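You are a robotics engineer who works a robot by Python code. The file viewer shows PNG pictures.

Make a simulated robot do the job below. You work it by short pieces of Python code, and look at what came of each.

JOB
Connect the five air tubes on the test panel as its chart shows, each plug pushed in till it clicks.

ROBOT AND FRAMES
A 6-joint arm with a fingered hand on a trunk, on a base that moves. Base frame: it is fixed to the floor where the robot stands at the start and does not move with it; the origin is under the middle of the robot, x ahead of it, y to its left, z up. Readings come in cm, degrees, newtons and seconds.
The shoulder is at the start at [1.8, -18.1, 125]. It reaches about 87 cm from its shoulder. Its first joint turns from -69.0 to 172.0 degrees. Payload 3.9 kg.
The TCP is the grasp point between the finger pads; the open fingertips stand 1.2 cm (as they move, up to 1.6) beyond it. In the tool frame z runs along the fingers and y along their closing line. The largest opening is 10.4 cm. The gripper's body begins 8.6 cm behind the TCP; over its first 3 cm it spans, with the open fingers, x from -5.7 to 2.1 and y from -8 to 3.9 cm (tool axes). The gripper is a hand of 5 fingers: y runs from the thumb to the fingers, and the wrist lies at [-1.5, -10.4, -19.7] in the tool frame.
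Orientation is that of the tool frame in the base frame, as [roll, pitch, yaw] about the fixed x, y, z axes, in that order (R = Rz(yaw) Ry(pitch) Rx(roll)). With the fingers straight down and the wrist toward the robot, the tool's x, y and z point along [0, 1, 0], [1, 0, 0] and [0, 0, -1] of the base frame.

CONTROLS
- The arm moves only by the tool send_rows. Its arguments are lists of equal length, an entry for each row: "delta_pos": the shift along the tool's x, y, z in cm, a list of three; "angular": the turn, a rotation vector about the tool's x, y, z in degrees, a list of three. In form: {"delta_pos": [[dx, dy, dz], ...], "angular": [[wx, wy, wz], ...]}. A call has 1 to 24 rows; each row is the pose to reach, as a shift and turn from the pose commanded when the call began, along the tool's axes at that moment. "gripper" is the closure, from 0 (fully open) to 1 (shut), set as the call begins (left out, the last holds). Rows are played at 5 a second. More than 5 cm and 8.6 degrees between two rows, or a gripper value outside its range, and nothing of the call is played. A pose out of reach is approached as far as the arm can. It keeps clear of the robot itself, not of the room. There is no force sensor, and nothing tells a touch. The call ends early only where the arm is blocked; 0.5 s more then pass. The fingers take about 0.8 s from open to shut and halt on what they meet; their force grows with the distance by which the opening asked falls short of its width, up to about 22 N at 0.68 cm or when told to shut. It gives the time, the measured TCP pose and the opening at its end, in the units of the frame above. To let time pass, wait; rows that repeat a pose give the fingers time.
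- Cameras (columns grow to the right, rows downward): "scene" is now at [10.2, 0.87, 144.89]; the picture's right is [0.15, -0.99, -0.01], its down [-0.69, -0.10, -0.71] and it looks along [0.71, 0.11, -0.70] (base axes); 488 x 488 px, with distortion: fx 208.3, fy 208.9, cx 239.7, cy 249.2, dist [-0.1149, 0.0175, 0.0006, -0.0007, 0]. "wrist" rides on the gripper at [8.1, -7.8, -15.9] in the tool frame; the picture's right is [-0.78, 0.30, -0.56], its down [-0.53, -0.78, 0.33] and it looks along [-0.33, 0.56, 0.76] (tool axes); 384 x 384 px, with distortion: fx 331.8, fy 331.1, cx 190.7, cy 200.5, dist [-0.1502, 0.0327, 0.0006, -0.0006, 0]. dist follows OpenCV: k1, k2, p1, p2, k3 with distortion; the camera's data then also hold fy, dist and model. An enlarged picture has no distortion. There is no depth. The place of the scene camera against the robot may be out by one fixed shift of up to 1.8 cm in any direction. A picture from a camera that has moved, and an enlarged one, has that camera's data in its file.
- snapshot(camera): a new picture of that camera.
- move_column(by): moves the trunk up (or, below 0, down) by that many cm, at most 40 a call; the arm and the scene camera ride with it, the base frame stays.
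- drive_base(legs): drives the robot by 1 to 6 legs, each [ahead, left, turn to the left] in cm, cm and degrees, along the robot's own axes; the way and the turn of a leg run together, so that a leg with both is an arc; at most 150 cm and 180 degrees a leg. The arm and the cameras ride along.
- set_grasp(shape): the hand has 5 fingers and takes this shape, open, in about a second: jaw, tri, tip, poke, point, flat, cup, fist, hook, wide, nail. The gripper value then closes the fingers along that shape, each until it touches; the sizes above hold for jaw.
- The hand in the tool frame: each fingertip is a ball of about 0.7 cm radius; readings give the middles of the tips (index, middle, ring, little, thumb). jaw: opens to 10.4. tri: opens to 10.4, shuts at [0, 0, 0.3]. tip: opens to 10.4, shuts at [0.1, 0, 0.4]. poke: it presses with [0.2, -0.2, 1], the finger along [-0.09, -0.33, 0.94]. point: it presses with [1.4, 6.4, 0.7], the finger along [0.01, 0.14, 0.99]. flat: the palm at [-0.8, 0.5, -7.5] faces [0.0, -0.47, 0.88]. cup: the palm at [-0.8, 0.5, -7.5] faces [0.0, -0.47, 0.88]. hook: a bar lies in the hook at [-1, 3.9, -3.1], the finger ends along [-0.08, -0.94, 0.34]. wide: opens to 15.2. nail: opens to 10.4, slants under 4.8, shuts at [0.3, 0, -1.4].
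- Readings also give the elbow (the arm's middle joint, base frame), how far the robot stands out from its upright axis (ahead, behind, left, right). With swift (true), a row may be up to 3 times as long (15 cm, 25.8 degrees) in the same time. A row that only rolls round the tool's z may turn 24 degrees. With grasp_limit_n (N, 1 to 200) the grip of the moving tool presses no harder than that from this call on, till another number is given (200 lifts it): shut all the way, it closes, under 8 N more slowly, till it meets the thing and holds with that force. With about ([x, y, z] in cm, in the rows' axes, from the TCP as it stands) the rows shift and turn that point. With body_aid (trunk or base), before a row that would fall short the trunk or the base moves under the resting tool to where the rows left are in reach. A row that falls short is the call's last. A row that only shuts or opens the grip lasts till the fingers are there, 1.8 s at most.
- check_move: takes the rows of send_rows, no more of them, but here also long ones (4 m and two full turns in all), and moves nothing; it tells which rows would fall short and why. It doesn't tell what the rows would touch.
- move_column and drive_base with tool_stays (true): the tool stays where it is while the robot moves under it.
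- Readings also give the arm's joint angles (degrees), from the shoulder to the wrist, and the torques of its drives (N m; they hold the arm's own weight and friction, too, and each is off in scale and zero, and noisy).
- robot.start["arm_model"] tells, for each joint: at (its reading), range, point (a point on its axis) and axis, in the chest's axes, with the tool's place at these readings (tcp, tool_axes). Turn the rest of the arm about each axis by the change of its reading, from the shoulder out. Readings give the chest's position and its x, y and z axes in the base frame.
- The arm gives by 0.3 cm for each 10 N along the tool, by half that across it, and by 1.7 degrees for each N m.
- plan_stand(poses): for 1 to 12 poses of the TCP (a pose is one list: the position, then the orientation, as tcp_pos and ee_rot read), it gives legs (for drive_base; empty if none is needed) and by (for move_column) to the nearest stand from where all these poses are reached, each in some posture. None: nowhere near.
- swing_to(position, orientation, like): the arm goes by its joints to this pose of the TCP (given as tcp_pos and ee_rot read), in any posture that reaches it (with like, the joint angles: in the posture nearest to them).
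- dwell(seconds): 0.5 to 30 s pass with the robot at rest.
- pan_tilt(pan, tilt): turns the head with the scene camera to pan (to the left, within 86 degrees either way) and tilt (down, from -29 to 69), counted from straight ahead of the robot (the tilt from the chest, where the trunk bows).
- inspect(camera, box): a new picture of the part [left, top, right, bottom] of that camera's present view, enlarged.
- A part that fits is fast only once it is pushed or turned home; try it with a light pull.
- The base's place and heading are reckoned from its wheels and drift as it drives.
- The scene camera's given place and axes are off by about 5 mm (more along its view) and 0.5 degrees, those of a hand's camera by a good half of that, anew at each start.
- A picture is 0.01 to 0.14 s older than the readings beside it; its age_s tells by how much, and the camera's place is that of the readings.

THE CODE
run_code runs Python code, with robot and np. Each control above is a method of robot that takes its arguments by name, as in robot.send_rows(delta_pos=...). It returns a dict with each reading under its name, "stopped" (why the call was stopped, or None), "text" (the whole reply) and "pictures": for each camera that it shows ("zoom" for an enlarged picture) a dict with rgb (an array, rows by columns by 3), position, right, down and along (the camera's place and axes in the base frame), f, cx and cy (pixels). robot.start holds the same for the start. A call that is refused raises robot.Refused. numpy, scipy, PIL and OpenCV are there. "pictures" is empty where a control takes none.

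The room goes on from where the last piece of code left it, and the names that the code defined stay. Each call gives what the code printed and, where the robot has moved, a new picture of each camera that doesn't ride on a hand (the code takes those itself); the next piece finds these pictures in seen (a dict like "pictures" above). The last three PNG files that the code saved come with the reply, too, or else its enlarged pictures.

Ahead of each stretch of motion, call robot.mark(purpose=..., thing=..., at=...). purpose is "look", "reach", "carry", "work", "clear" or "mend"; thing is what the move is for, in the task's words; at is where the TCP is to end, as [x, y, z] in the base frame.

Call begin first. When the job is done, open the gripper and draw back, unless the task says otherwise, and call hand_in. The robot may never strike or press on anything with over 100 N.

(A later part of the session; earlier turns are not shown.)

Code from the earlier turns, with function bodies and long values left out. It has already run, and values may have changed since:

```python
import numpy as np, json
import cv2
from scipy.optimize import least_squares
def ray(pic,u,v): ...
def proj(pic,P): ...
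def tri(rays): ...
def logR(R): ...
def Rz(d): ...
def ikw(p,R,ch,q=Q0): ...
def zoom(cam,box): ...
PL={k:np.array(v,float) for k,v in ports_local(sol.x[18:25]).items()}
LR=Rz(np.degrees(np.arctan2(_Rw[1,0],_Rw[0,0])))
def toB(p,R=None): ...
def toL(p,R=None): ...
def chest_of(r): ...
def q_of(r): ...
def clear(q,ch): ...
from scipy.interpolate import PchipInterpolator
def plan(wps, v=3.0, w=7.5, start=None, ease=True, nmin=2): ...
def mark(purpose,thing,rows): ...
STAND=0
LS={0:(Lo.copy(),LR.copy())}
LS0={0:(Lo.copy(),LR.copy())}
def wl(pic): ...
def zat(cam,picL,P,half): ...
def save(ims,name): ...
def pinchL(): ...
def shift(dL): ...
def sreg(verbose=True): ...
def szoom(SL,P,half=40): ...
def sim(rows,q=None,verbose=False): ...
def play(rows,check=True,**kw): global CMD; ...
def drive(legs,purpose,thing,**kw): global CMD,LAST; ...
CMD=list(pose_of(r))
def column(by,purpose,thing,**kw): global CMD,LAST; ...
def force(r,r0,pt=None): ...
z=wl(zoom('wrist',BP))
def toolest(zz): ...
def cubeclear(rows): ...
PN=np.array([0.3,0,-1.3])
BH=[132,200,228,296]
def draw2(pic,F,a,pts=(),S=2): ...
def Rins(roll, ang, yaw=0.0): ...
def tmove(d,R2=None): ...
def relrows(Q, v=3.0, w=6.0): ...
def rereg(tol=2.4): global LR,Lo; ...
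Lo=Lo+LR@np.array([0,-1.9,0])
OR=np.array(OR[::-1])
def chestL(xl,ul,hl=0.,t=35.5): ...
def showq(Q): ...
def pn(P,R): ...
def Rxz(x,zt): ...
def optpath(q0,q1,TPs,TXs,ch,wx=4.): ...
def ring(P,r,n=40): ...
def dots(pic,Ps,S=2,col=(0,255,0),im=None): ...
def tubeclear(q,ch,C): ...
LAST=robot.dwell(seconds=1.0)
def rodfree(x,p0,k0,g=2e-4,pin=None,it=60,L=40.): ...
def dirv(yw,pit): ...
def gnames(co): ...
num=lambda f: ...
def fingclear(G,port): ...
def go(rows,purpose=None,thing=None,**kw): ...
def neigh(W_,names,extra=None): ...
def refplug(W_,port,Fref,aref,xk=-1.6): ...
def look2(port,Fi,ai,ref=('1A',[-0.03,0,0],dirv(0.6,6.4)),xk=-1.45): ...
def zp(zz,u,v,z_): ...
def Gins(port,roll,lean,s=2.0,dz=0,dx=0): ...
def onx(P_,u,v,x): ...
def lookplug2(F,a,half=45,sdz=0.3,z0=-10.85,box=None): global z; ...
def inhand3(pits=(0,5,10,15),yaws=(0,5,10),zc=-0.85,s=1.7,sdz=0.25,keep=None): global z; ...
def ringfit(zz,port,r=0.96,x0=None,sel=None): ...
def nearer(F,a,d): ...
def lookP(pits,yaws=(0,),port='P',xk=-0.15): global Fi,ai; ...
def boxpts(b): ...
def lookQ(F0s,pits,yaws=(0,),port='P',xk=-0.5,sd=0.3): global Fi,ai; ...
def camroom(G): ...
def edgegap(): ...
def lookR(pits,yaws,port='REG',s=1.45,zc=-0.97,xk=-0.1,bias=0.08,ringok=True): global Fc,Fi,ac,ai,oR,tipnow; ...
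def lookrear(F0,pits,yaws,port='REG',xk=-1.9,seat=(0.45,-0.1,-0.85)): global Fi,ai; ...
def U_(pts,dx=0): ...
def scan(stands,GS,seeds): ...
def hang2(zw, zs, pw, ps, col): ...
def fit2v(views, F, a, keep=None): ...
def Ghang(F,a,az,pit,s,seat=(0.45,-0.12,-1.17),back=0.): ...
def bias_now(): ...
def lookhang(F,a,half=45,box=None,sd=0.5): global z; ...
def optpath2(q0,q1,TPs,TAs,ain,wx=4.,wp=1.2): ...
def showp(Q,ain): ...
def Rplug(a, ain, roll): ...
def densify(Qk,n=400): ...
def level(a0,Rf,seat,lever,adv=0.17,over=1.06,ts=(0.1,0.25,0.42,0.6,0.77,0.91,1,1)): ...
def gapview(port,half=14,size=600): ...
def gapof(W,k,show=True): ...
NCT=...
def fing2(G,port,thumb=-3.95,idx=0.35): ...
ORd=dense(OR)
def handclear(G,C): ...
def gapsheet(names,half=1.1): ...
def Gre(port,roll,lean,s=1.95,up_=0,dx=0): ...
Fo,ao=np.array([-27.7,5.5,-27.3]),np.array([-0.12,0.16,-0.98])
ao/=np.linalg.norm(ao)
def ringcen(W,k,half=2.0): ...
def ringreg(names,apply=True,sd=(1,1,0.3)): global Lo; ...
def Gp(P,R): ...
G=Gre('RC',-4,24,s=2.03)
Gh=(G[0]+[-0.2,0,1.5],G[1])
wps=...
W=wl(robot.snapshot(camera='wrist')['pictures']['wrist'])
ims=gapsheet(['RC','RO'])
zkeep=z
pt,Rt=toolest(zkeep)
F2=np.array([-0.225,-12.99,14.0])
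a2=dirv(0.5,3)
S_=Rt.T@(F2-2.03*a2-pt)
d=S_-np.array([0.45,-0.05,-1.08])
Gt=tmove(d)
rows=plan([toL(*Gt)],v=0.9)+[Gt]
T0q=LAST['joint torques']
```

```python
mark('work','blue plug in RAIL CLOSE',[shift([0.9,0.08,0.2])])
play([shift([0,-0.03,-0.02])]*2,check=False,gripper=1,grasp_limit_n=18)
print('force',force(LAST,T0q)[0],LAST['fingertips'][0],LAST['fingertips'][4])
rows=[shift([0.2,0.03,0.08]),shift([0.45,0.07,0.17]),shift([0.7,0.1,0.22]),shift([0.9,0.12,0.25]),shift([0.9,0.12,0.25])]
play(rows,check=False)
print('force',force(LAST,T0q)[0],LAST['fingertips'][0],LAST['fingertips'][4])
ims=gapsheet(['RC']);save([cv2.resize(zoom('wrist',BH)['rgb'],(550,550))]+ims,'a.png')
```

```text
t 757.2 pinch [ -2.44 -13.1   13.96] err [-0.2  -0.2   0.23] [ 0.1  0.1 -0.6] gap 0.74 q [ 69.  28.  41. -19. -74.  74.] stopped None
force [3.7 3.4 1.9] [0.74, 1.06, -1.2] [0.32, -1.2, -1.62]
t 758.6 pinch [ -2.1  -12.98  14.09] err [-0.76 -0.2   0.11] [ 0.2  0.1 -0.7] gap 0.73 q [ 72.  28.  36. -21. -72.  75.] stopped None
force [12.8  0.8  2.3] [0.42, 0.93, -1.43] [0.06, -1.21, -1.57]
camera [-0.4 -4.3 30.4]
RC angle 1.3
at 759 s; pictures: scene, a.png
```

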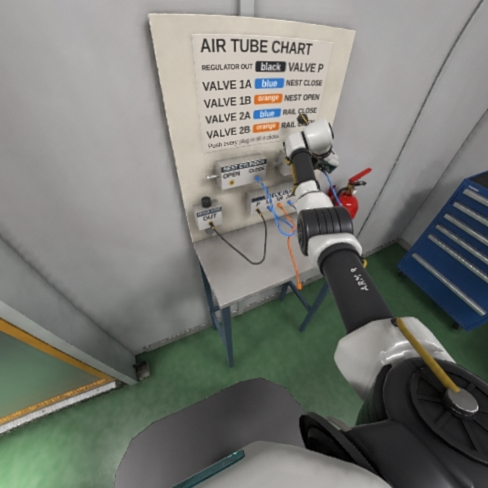

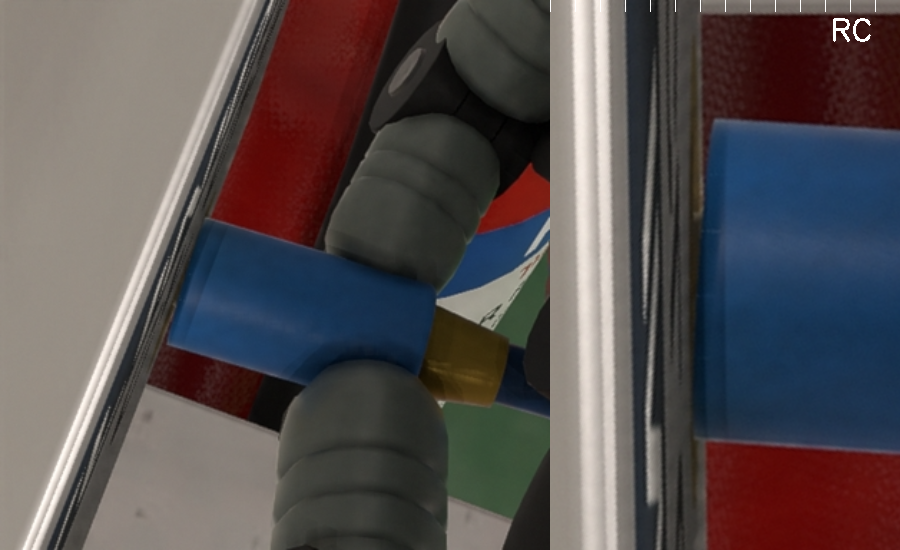

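```python
play([shift([-0.45,0,-0.04]),shift([-0.9,-0.03,-0.1]),shift([-1.35,-0.08,-0.15]),shift([-1.35,-0.08,-0.15])],check=False)
print('force',force(LAST,T0q)[0],LAST['fingertips'][0],LAST['fingertips'][4]);i2=gapsheet(['RC'])
save(i2,'a.png')
```

```text
t 759.6 pinch [ -2.25 -12.77  14.07] err [0.44 0.09 0.24] [ 0.  -0.  -0.3] gap 0.68 q [ 68.  29.  43. -18. -75.  74.] stopped None
force [-4.   0.  -0.2] [0.34, 0.95, -1.43] [0.43, -1.26, -1.59]
camera [-0.9 -4.  30.3]
RC angle 2.6
at 760 s; pictures: scene, a.png
```

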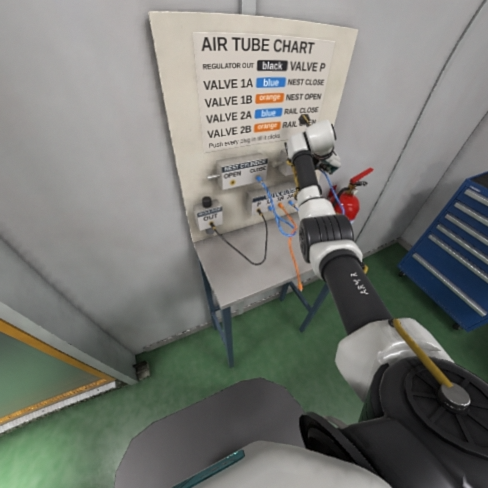

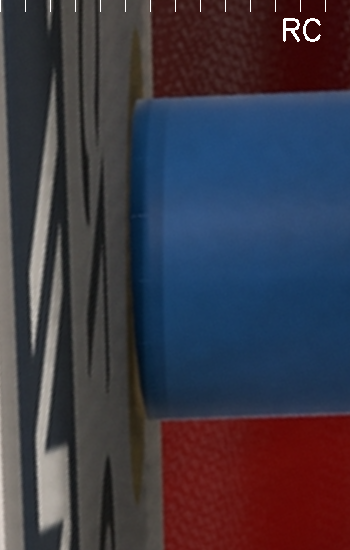

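```python
r1=[shift([0.42,0,0])]*3;p0,R0=toL(*r1[-1]);P0=p0+R0@PN
G=Gre('RO',0,25,s=2.03);Gh=(G[0]+[-0.3,0.1,1.15],G[1])
wps=[(p0+[-0.3,0,1.3],R0),Gp(P0+[-0.55,1.5,2.7],Rins(-3,24.3)),(G[0]+[-0.45,-1.3,2.4],G[1]),Gh]
rows=plan(wps,start=r1[-1],v=2.0);sim(rows);print(cubeclear(rows),[toL(r[0]+r[1]@PN).round(1).tolist() for r in rows])
mark('clear','blue plug in RAIL CLOSE',rows[:2]);play(r1,check=False,gripper=0.83)
mark('reach','orange plug in RAIL OPEN',rows);play(rows,check=False)
W=wl(robot.snapshot(camera='wrist')['pictures']['wrist'])
ims=gapsheet(['RO','RC'])
F2,a2=lookhang(PL['RO']+[-0.25,0,0],dirv(0,3),half=45,sd=0.15);zkeep=z
save([cv2.resize(W['rgb'],(550,550)),cv2.resize(z['im'],(550,550))]+ims,'a.png')
```

```text
rows 7 clear (2.5, 'pip', 'rail') margin 23 err 0.01 maxdq 5 q2max 29 q [ 61.  24.  62. -17. -91.  77.] OK
(4.855639586162257, 'panel') [[-2.5, -12.9, 14.9], [-2.8, -11.8, 16.4], [-2.9, -9.9, 16.5], [-2.9, -8.0, 16.6], [-2.9, -6.1, 16.6], [-2.7, -4.5, 15.9], [-2.7, -4.0, 15.3]]
t 760.7 pinch [ -2.42 -12.93  14.02] err [-0.15 -0.07  0.19] [-0.1  0.1 -0.4] gap 1.79 q [ 69.  28.  41. -19. -74.  74.] stopped None
t 762.6 pinch [-2.77 -4.03 15.46] err [-0.1  -0.03  0.16] [-0.2  0.1 -0.6] gap 1.81 q [ 62.  23.  61. -18. -91.  77.] stopped None
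camera [-1.5  3.7 32.4]
RO angle 4.3
RC angle 3.5
plug [-0.14 -3.91 13.8 ] [0.996 0.02  0.092] score 70 | tool F [ 1.99 -0.21  1.44] [-1.8 19.5] at pinch [ 0.45 -0.17  0.89]
at 763 s; pictures: scene, a.png
```

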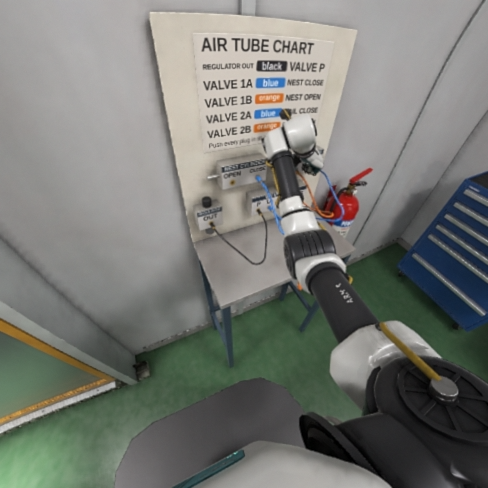

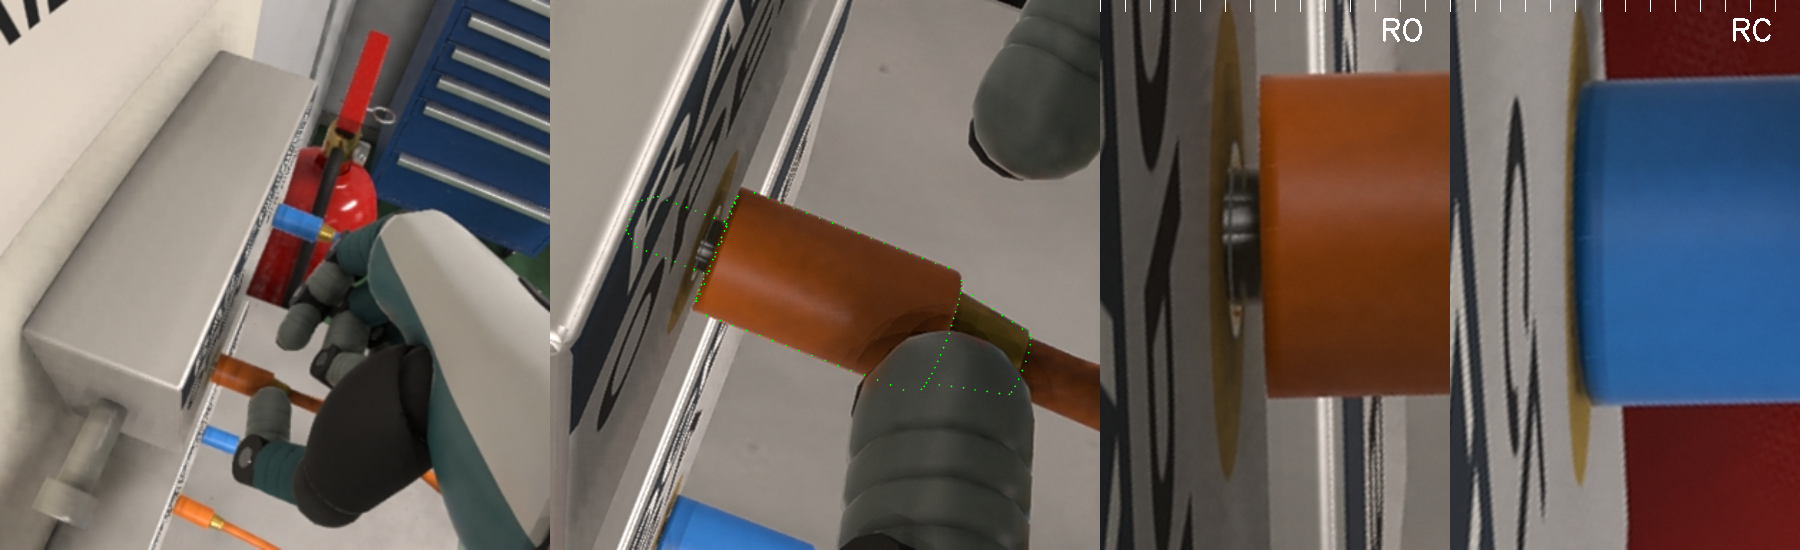

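```python
pt,Rt=toolest(zkeep);v=F2-zkeep['position'];F2=F2+v*(13.98-F2[2])/v[2];print(F2.round(2))
S_=Rt.T@(F2-2.03*a2-pt);d=S_-np.array([0.45,-0.05,-1.1]);print(S_.round(2),d.round(2),(Rt@d).round(2))
Gt=tmove(d);rows=plan([toL(*Gt)],v=0.9)+[Gt]
go(rows,'reach','orange plug in RAIL OPEN');T0q=LAST['joint torques']
lookQ([[2.3,-0.1,-0.3]],(20,24),(0,),port='RO',xk=0.5,sd=0.1)
```

```text
[-0.16 -3.84 13.98]
[ 0.15 -0.23  0.59] [-0.3  -0.18  1.69] [ 0.44  0.16 -1.66]
rows 4 clear (1.7, 'pip', 'plugRO') margin 26 err 0.02 maxdq 1 q2max 23 q [ 61.  23.  60. -17. -88.  78.] OK
t 763.5 pinch [-2.23 -4.02 13.81] err [ 0.   -0.2   0.17] [-0.1  0.2 -0.4] gap 1.81 q [ 61.  22.  60. -18. -89.  78.] stopped None
tool F [ 2.31 -0.09 -0.45] [-2.1 18.2] score 73 at pinch [ 0.4  -0.02 -1.07] | local F [-0.15  0.03 -0.19] [1.4 6.6] force [0. 0. 0.] [0.34, 1.67, -1.38] [0.26, -1.67, -1.52] gap 1.81
at 763 s; pictures: scene, a.png
```

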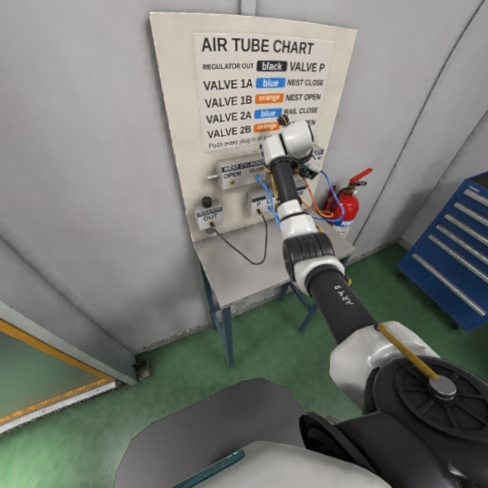

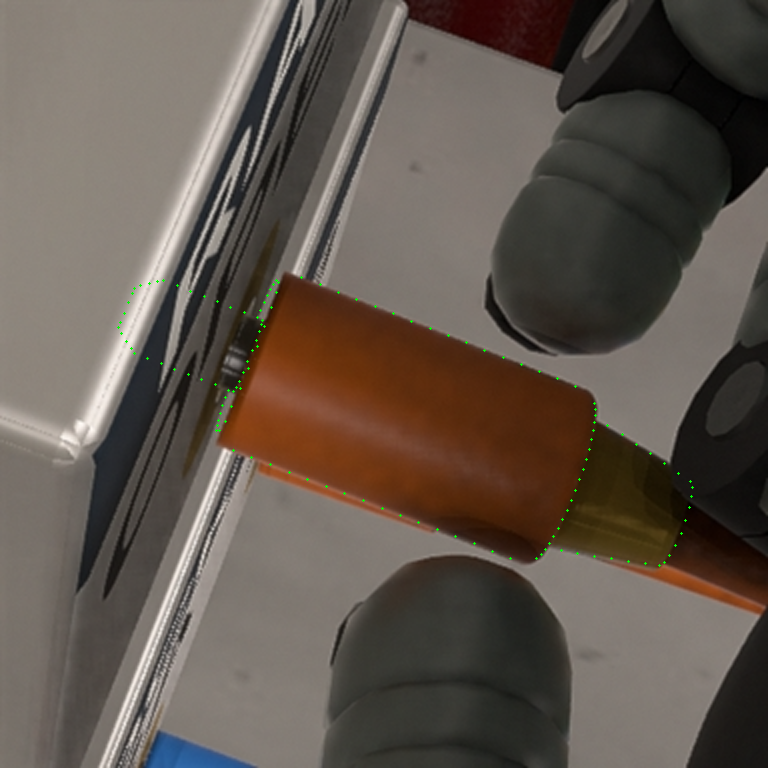

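```python
mark('work','orange plug in RAIL OPEN',[shift([0.95,0.12,0.35])])
play([shift([0,0,0.02])]*2,check=False,gripper=1,grasp_limit_n=18)
print('force',force(LAST,T0q)[0],LAST['fingertips'][0],LAST['fingertips'][4])
rows=[shift([0.2,0.04,0.12]),shift([0.45,0.09,0.24]),shift([0.7,0.13,0.31]),shift([0.95,0.15,0.35]),shift([0.95,0.15,0.35])]
play(rows,check=False)
print('force',force(LAST,T0q)[0],LAST['fingertips'][0],LAST['fingertips'][4])
ims=gapsheet(['RO']);save([cv2.resize(zoom('wrist',BH)['rgb'],(550,550))]+ims,'a.png')
```

```text
t 765.0 pinch [-2.44 -4.13 13.81] err [-0.21 -0.31  0.15] [-0.1  0.2 -0.5] gap 0.68 q [ 61.  22.  60. -18. -89.  78.] stopped None
force [-1.4  2.2  0.4] [0.75, 1.06, -1.29] [0.28, -1.16, -1.63]
t 766.4 pinch [-1.94 -3.99 14.19] err [-0.66 -0.32  0.18] [-0.2  0.3 -0.5] gap 0.64 q [ 63.  22.  57. -19. -88.  78.] stopped None
force [11.8  0.5  2.1] [0.29, 0.93, -1.25] [0.16, -1.19, -1.67]
camera [-0.6  3.7 31.1]
RO angle 1.9
at 766 s; pictures: scene, a.png
```

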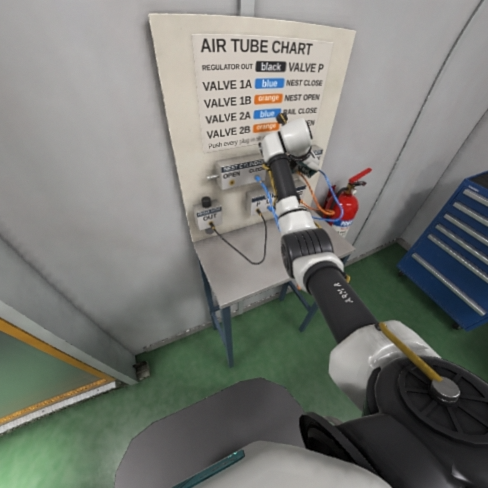

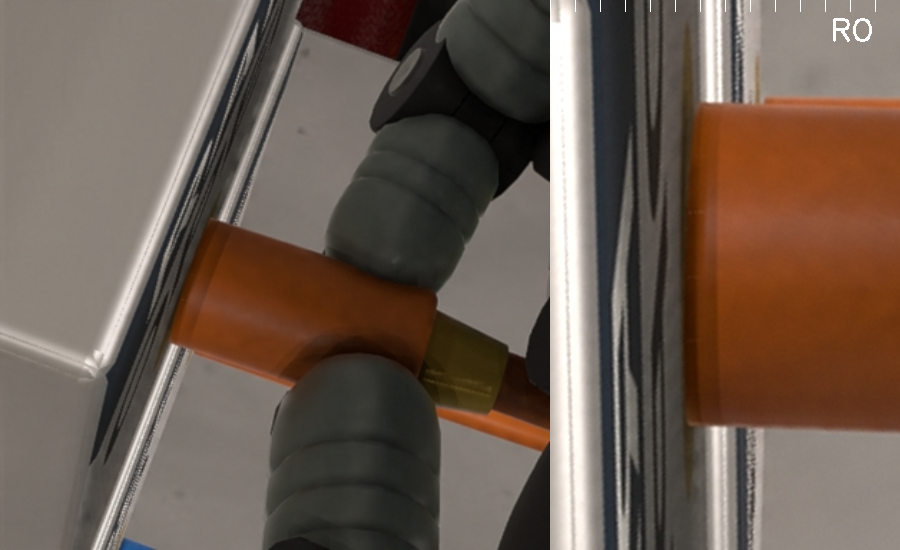

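```python
play([shift([-0.45,0,-0.04]),shift([-0.9,-0.03,-0.1]),shift([-1.3,-0.08,-0.15]),shift([-1.3,-0.08,-0.15])],check=False)
print('force',force(LAST,T0q)[0],LAST['fingertips'][0],LAST['fingertips'][4]);i2=gapsheet(['RO','RC'])
save(i2,'a.png')
SL=sreg();zz=szoom(SL,[-15,8,-8],70);save([cv2.resize(zz['rgb'],(900,900))],'b.png')
```

```text
t 767.4 pinch [-2.35 -3.76 13.95] err [ 0.23 -0.01  0.09] [-0.1  0.1  0.1] gap 0.64 q [ 61.  22.  62. -18. -90.  78.] stopped None
force [-8.   2.2 -0.4] [0.29, 0.93, -1.25] [0.53, -1.2, -1.6]
camera [-1.1  3.8 30.7]
RO angle 3.4
RC angle 2.6
scene reg ['NO'] [ 0.05 -0.02  0.1 ] [0.27 0.01 0.01] rms 0.65
at 768 s; pictures: scene, a.png, b.png
```

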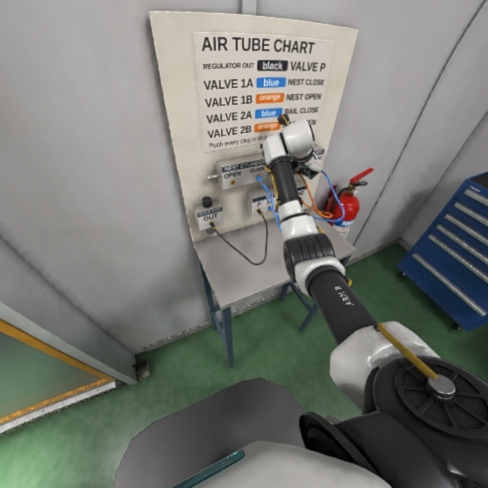

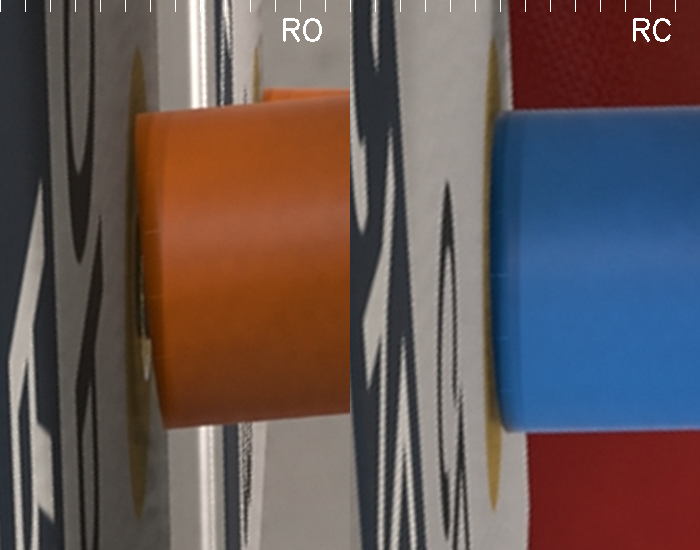

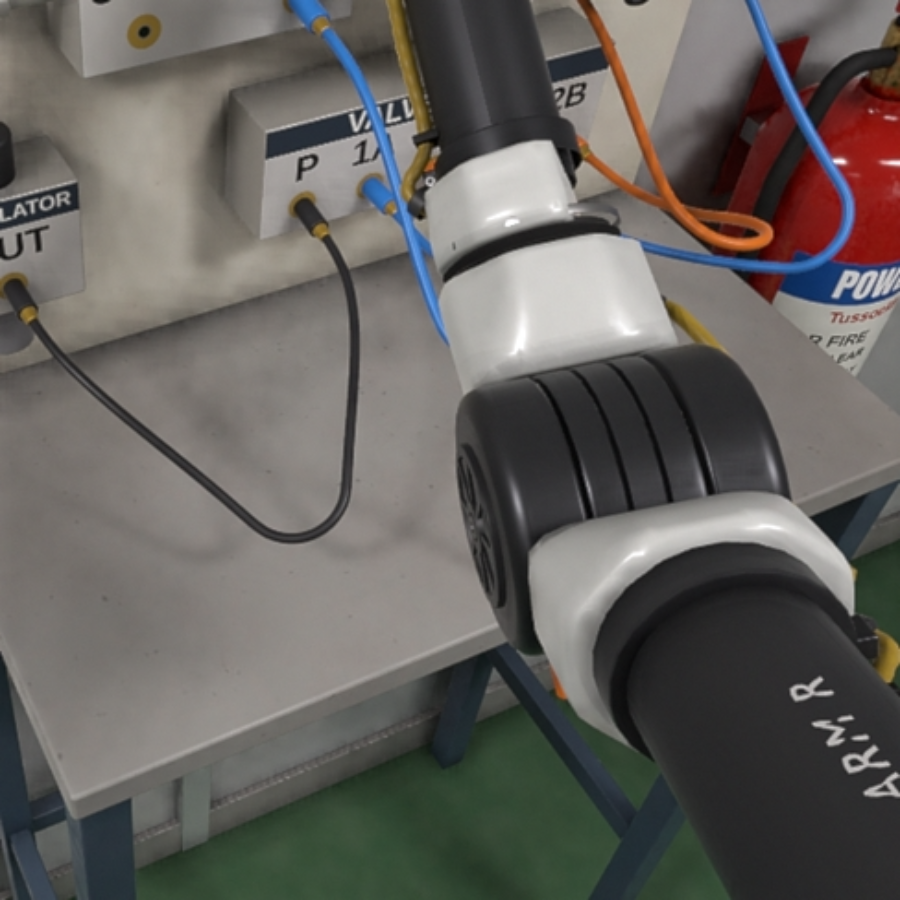

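```python
r1=[shift([0.42,-0.1,0])]*3;p0,R0=toL(*r1[-1]);P0=p0+R0@PN
wps=[(p0+[-0.4,0,1.4],R0),Gp(P0+[-2,0.3,3.6],Rins(-2,26)),Gp([-9,0,20],Rins(-10,36))]
rows=plan(wps,start=r1[-1],v=2.5);q=sim(rows);print(cubeclear(rows),[handclear(toL(*r),OR)[0] for r in rows])
mark('clear','orange plug in RAIL OPEN',rows);play(r1,check=False,gripper=0.83)
play(rows[:2],check=False) if False else None
i2=gapsheet(['RO']);save(i2,'a.png')
go(rows)
SL=sreg();SL48=SL;zz=szoom(SL,[-20,8,-12],60);Z48=zz;save([cv2.resize(zz['rgb'],(900,900))],'b.png')
```

```text
rows 6 clear (2.5, 'pip', 'rail') margin 18 err 0.01 maxdq 9 q2max 25 q [ 46.  25.  95. -20. -97.  79.] OK
(5.105432418823893, 'panel') [3.3, 4.3, 5.8, 7.3, 8.3, 8.7]
t 769.2 pinch [-2.19 -3.84 14.05] err [-0.04  0.01  0.19] [-0.1  0.4 -0.1] gap 1.76 q [ 62.  22.  60. -18. -89.  78.] stopped None
camera [-1.   3.7 30.9]
RO angle 3.0
rows 6 clear (2.5, 'pip', 'rail') margin 18 err 0.01 maxdq 9 q2max 25 q [ 46.  25.  94. -20. -97.  79.] OK
t 770.9 pinch [-8.98 -0.01 20.06] err [ 0.02 -0.01  0.06] [-0.2 -0.1 -0.2] gap 1.76 q [ 47.  24.  94. -22. -97.  78.] stopped None
scene reg ['NO'] [ 0.04 -0.03  0.1 ] [0.27 0.02 0.02] rms 0.64
at 771 s; pictures: scene, a.png, b.png
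```

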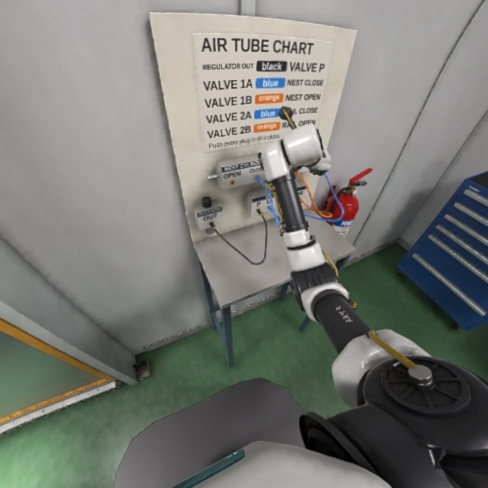

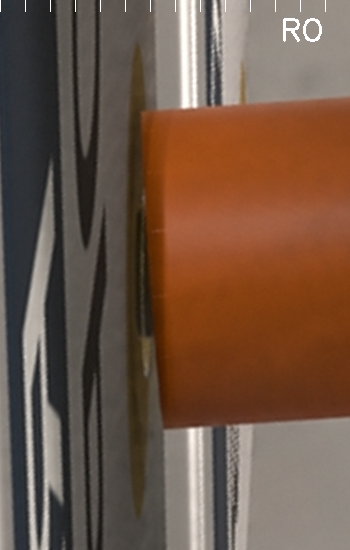

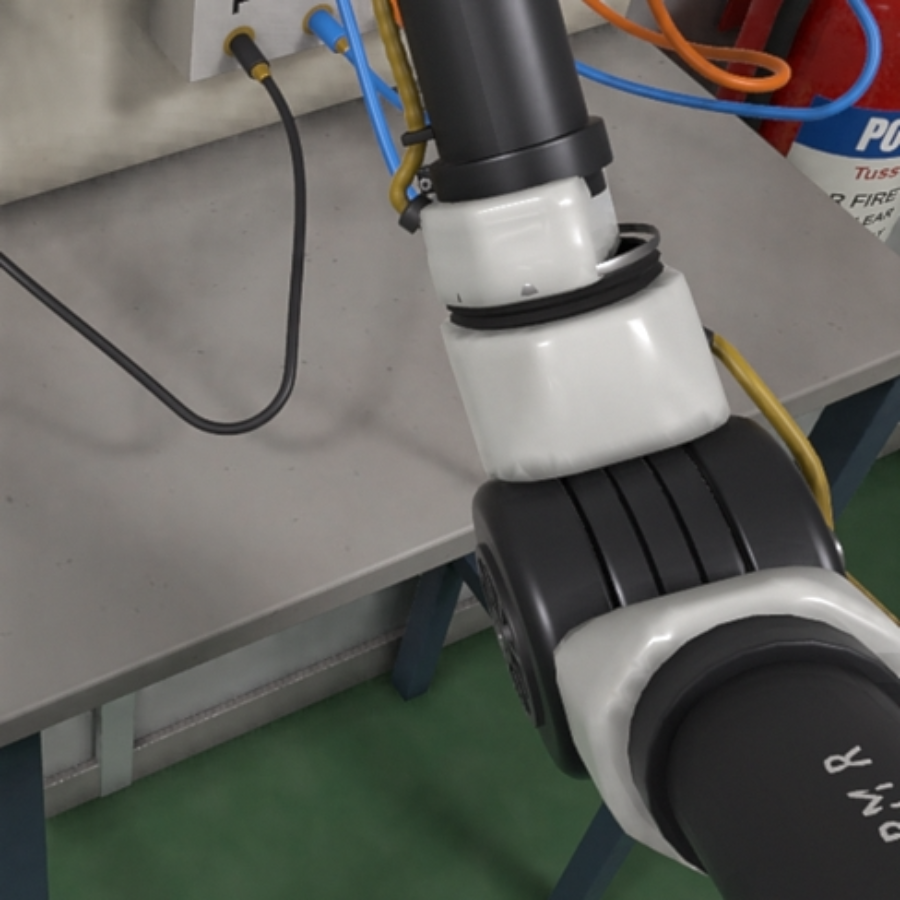

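```python
W48=wl(robot.snapshot(camera='wrist')['pictures']['wrist'])
print(tubeclear(q_of(LAST),chestL(-66,60,0,35.5),NCT),clear(q_of(LAST),chestL(-66,60,0,35.5)))
r=drive([[0,12,0]],'reach','hanging plug of the orange tube from valve 1B');ch=chest_of(LAST)
rereg()
W60=wl(robot.snapshot(camera='wrist')['pictures']['wrist'])
SL=sreg();zz=szoom(SL,[-20,8,-12],60);save([cv2.resize(zz['rgb'],(900,900))],'b.png')
save([cv2.resize(W48['rgb'],(768,768)),cv2.resize(W60['rgb'],(768,768))],'a.png')
```

```text
(10.1, 'little') (np.float64(10.7), 'pip', 'nest')
t 772.9 [8.47, 74.09, -6.3] None gap 1.76
rereg ['NO'] [-0.37  0.48 -0.    0.07] sd [0.76 0.27 0.1  1.94] rms 0.07 Lo [66.717  6.975 97.481] [ 0.225 -0.052 -6.444]
scene reg ['NO'] [ 0.02 -0.01  0.04] [ 0.12  0.01 -0.01] rms 0.29
at 773 s; pictures: scene, b.png, a.png
```

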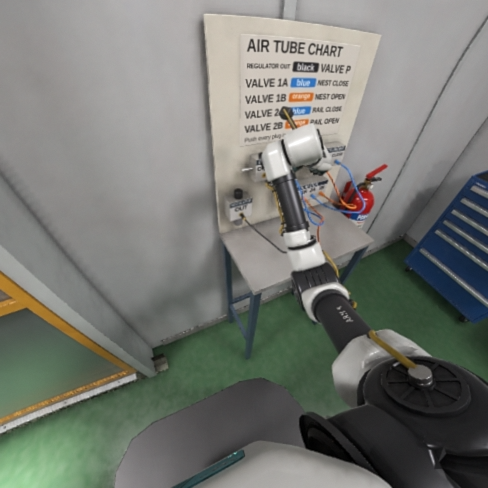

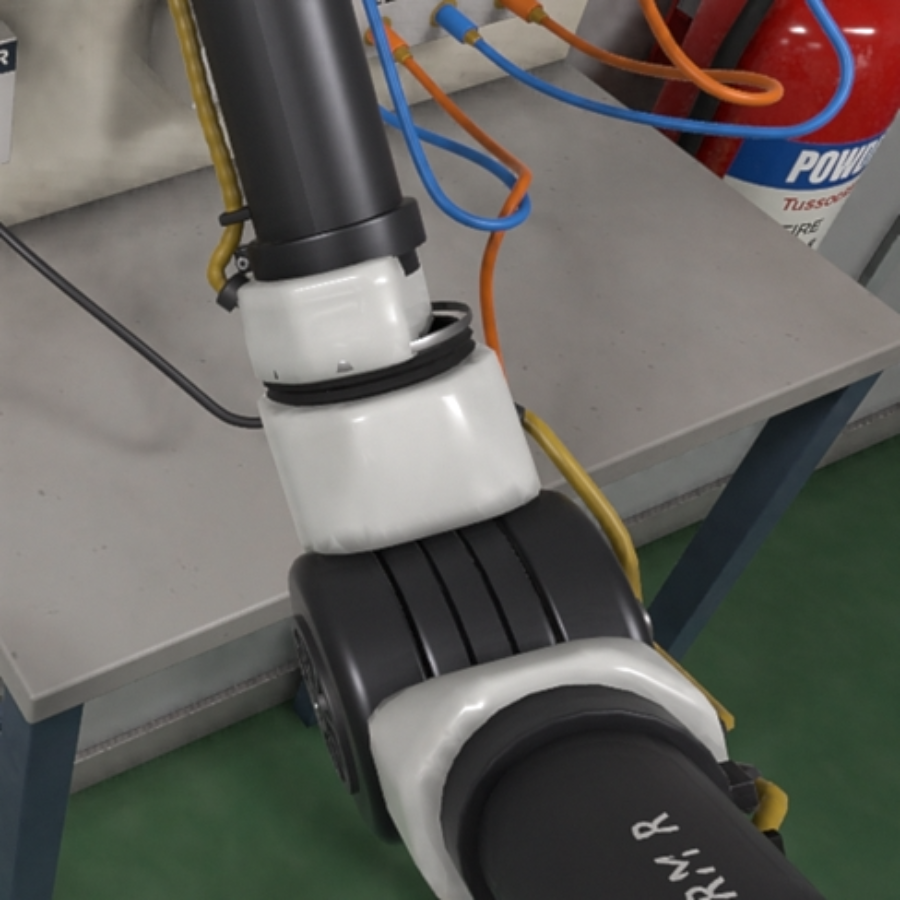

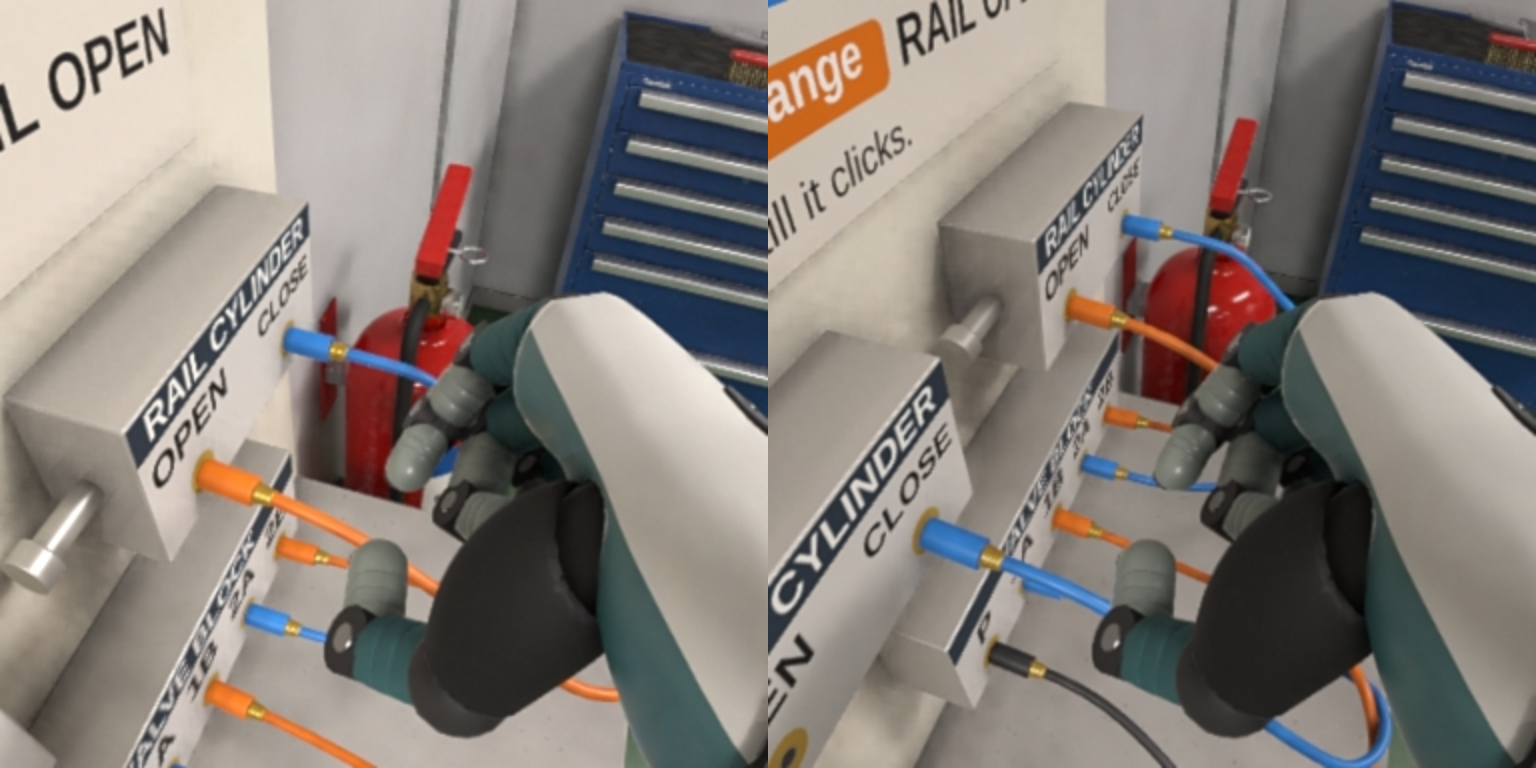

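```python
W=wl(robot.snapshot(camera='wrist')['pictures']['wrist']);ims=[]
for k in ['NC','RO','RC','P','1B','2A','2B']:
    D=np.linalg.norm(PL[k]-W['position']);q=wl(zat('wrist',W,PL[k],int(round(332*2.0/D))));ims.append(cv2.resize(dots(q,ring(PL[k],0.96)),(380,380),interpolation=cv2.INTER_AREA))
save(ims[:4],'a.png');save(ims[4:],'b.png')
```

```text
at 773 s; pictures: a.png, b.png
```

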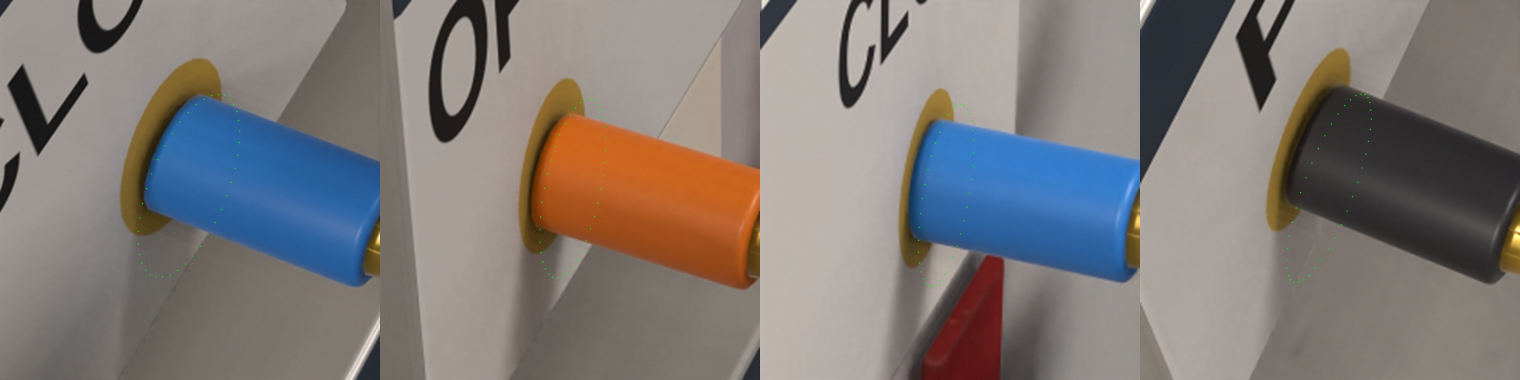

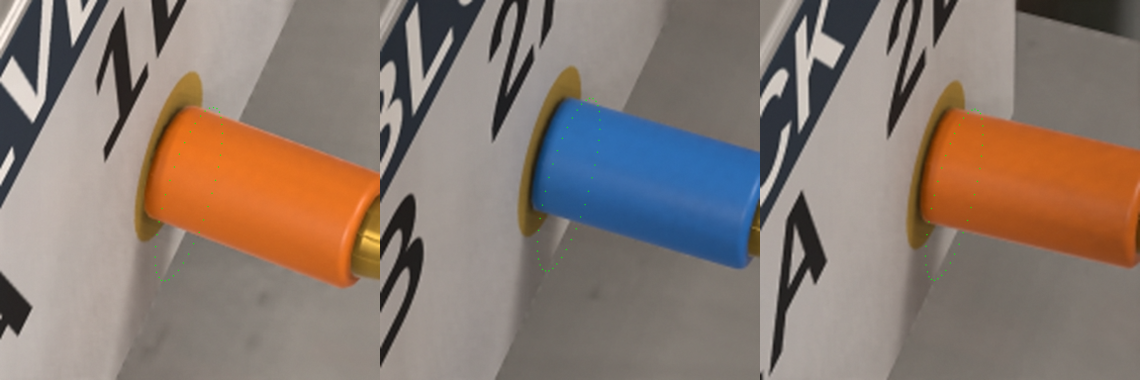

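```python
def ringreg2(names,x0=(0,0,0),apply=True,yaw=True):
    global Lo,LR
    import io,contextlib
    W=wl(robot.snapshot(camera='wrist')['pictures']['wrist']);O=[]
    for k in names:
        D=np.linalg.norm(PL[k]-W['position']);q=wl(zat('wrist',W,PL[k]+x0,max(32,int(round(332*2.0/D)))))
        with contextlib.redirect_stdout(io.StringIO()): o=ringfit(q,k,x0=np.array(x0,float))
        d=PL[k]+o-W['position'];O.append((k,d/np.linalg.norm(d)))
    def f(x): return np.r_[np.concatenate([np.cross(Rz(x[3])@PL[k]+x[:3]-W['position'],d)/0.03 for k,d in O]),(x[:3]-x0)/[1,1,0.3],x[3]/(0.3 if yaw else 0.001)]
    s=least_squares(f,np.r_[x0,0],loss='soft_l1');print('offset',s.x.round(2),'res',np.linalg.norm(s.fun[:-4].reshape(-1,3),axis=1).round(1))
    if apply: Lo=Lo+LR@s.x[:3];LR=LR@Rz(s.x[3]);LS0[STAND]=(Lo.copy(),LR.copy());LS[STAND]=LS0[STAND]
    return s.x
x=ringreg2(['NC','RO','RC','P','1B','2A','2B'],x0=(0.35,-0.5,0))
x=ringreg2(['NC','RO','RC','P','1B','2A','2B'],apply=False);print(Lo,np.degrees(logR(LR)),bias_now())
print(pinchL()[0].round(2),q_of(LAST))
```

```text
offset [ 0.43 -0.45 -0.11 -0.29] res [0.7 0.4 0.1 0.2 0.3 0.3 0.5]
offset [ 0.   -0.   -0.   -0.01] res [0.8 0.5 0.2 0.2 0.3 0.3 0.4]
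[67.095  6.482 97.367] [ 0.226 -0.052 -6.733] [ 0.085 -0.012  0.021]
[-9.42 11.66 20.2 ] [ 47.   23.9  94.1 -21.6 -96.8  78. ]
at 773 s; pictures: 2583_zoom.png, 2584_zoom.png, 2585_zoom.png
```

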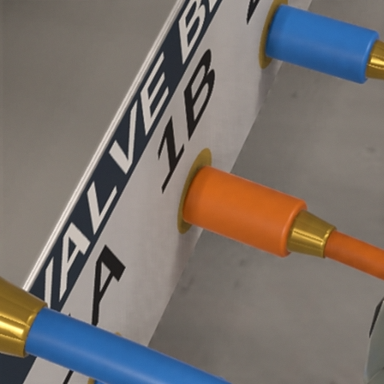

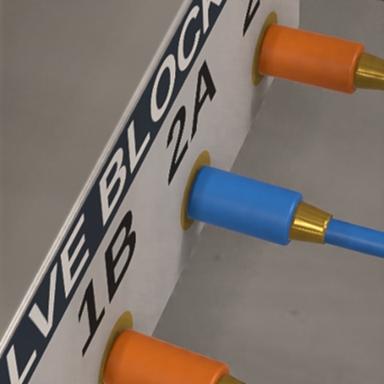

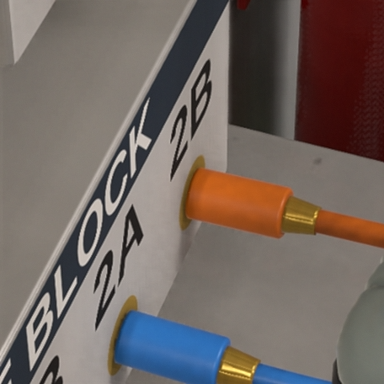

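```python
print(proj(SL48,Fo),proj(SL48,Fo+0.9*ao))
ch=chest_of(LAST);q0=q_of(LAST)
Re=Rxz([-0.13,0.33,-0.93],[0.17,-1,0]);Ge=Gp([-30,14,-22],Re);q1,er=ikw(*toB(*Ge),ch,[-17,21,82,-71,-37,28]);print(q1.round(0),er,clear(q1,ch))
TPs=np.array([pinchL()[0],[-15.5,15.5,16],[-22,18.5,9.5],[-28.5,20,2],[-33,19.5,-6],[-34,17.5,-14],[-30,14,-22]])
X0=toL(*CMD)[1][:,0];TXs=[X0*(1-t)+Re[:,0]*t for t in np.linspace(0,1,len(TPs))];TXs=[x/np.linalg.norm(x) for x in TXs]
Qk=optpath(q0,q1,TPs,TXs,ch,wx=1.);showq(Qk)
Qd,_=densify(Qk);print(min(clear(q,ch) for q in Qd[::8]),min(tubeclear(q,ch,NCT) for q in Qd[::8]),min(tubeclear(q,ch,ORd) for q in Qd[::8]))
```

```text
[[294.009 301.837]] [[293.415 303.265]]
[-17.  20.  83. -70. -38.  27.] 0.0039893994342482895 (np.float64(3.9), 'little', 'table')
   [-9. 12. 20.] cam [-12.  23.  36.] wrist [-21.  25.  32.] [ 47.  24.  94. -22. -97.  78.] (np.float64(10.2), 'pip', 'nest')
   [-15.  15.  16.] cam [-16.  31.  28.] wrist [-27.  31.  25.] [ 31.  19. 108. -38. -93.  67.] (np.float64(13.1), 'pip', 'plugNC')
   [-22.  18.   9.] cam [-21.  36.  18.] wrist [-32.  35.  18.] [ 14.  12. 117. -52. -88.  57.] (np.float64(18.7), 'pip', 'plugNC')
   [-28.  20.   2.] cam [-27.  39.   7.] wrist [-37.  38.  10.] [ -2.   7. 119. -61. -81.  47.] (np.float64(14.9), 'thumb', 'table')
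   [-33.  19.  -6.] cam [-33.  39.  -6.] wrist [-41.  38.   1.] [-15.   8. 113. -68. -72.  39.] (np.float64(7.7), 'cam', 'table')
   [-34.  17. -14.] cam [-39.  36. -17.] wrist [-43.  35.  -7.] [-21.  13. 100. -71. -58.  32.] (np.float64(3.5), 'knuckle', 'table')
   [-30.  14. -22.] cam [-41.  30. -24.] wrist [-42.  29. -13.] [-17.  20.  83. -70. -38.  27.] (np.float64(3.9), 'little', 'table')
(np.float64(3.1), 'knuckle', 'table') (9.5, 'little') (16.1, 'little')
at 773 s; pictures: none, as the robot has not moved
```

```python
print(onx(SL48,300,289,-27.5).round(1))
Qd,tt=densify(Qk);n=int(np.searchsorted(np.linspace(0,1,len(Qd)),(tt[3]+tt[4])/2))
rows,Qs=relrows(Qd[:n],v=3.5,w=7);print(len(rows))
go(rows,'reach','hanging plug of the orange tube from valve 1B')
W=wl(robot.snapshot(camera='wrist')['pictures']['wrist']);SL=sreg();zs=szoom(SL,[-22,6,-12],55)
save([cv2.resize(W['rgb'],(768,768)),cv2.resize(zs['rgb'],(768,768))],'a.png')
```

```text
[-27.5   4.9 -18.5]
12
rows 12 clear (10.6, 'pip', 'plugNC') margin 19 err 0.01 maxdq 6 q2max 24 q [ -9.   9. 117. -64. -78.  43.] OK
t 776.4 pinch [-30.74  19.13  -1.59] err [ 0.32  0.05 -0.07] [ 0.  -0.2 -0.2] gap 1.76 q [ -8.   8. 117. -65. -78.  42.] stopped None
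scene reg ['NO'] [ 0.03 -0.02  0.07] [ 0.22  0.04 -0.01] rms 0.52
at 776 s; pictures: scene, a.png
```

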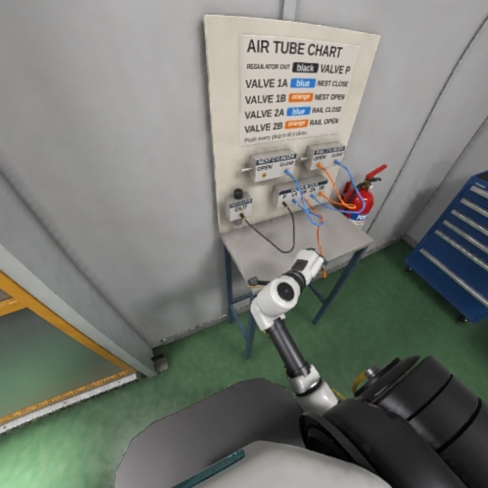

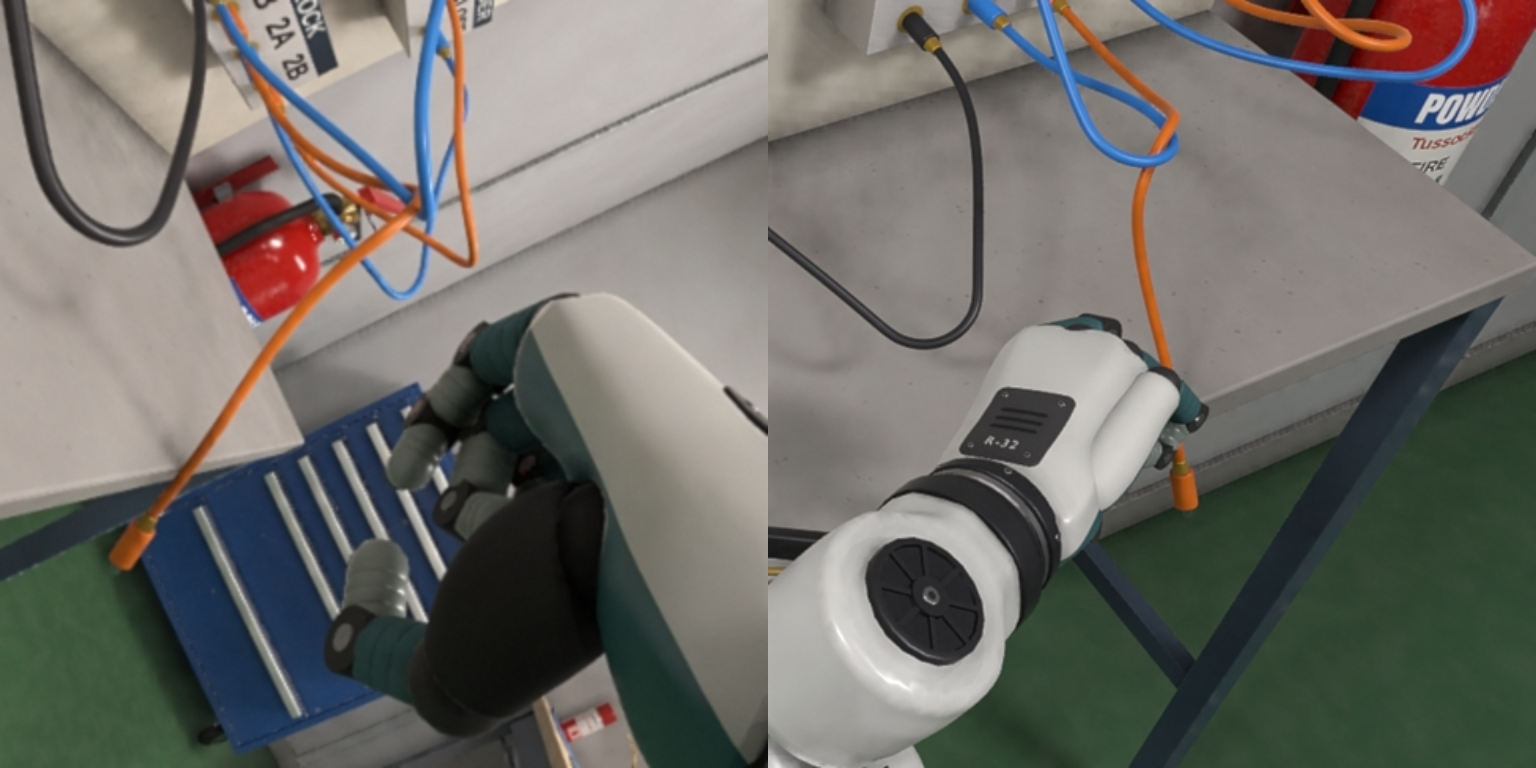

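```python
def px(pic,u,v,size=768): N=pic['rgb'].shape[0];return ray(pic,(u+.5)*N/size-.5,(v+.5)*N/size-.5)
f_,e1=tri([px(W,147,523),px(zs,1181-768,467)]);t_,e2=tri([px(W,121,563),px(zs,1187-768,507)]);print(f_.round(2),t_.round(2),e1,e2)
a_=(t_-f_)/np.linalg.norm(t_-f_)
v1=wl(zat('wrist',W,t_-a_,32));v2=szoom(SL,t_-a_,41)
Fo,ao,sh=fit2v([v1,v2],t_,a_)
save([draw2(v1,Fo,ao),draw2(v2,Fo+sh,ao)],'a.png')
# the tubes, from matching rays
def curve2(pw,ps,picw=W,pics=zs):
    ps=np.array(ps,float);t=np.r_[0,np.cumsum(np.linalg.norm(np.diff(ps,axis=0),axis=1))];S_=PchipInterpolator(t,ps)(np.linspace(0,t[-1],120));out=[]
    for p in pw:
        r=[tri([px(picw,*p),px(pics,s[0]-768,s[1])]) for s in S_];k=int(np.argmin([np.max(x[1]) for x in r]));out.append(np.r_[r[k][0],np.max(r[k][1])])
    return np.array(out)
print(curve2([(160,505),(200,452),(250,380),(300,312),(350,260),(400,220)],[(1180,450),(1165,365),(1148,300),(1138,230),(1141,190),(1152,155),(1170,122)]).round(1))
```

```text
[-27.16   5.88 -14.58] [-28.45   5.62 -16.96] [np.float64(0.15172900491709765), np.float64(0.15172900491710678)] [np.float64(0.1286075608577711), np.float64(0.12860756085776975)]
F [-28.46   5.71 -16.97] a [-0.431 -0.155 -0.889] shift of 2nd view [-0.04 -0.05  0.02]
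[[-26.6   5.9 -13.5   0.1]
 [-25.3   6.6 -10.3   0. ]
 [-23.4   7.6  -6.3   0. ]
 [-21.8   8.6  -2.7   0. ]
 [-20.9   9.3   0.3   0. ]
 [-20.3   9.5   3.    0. ]]
at 776 s; pictures: a.png
```

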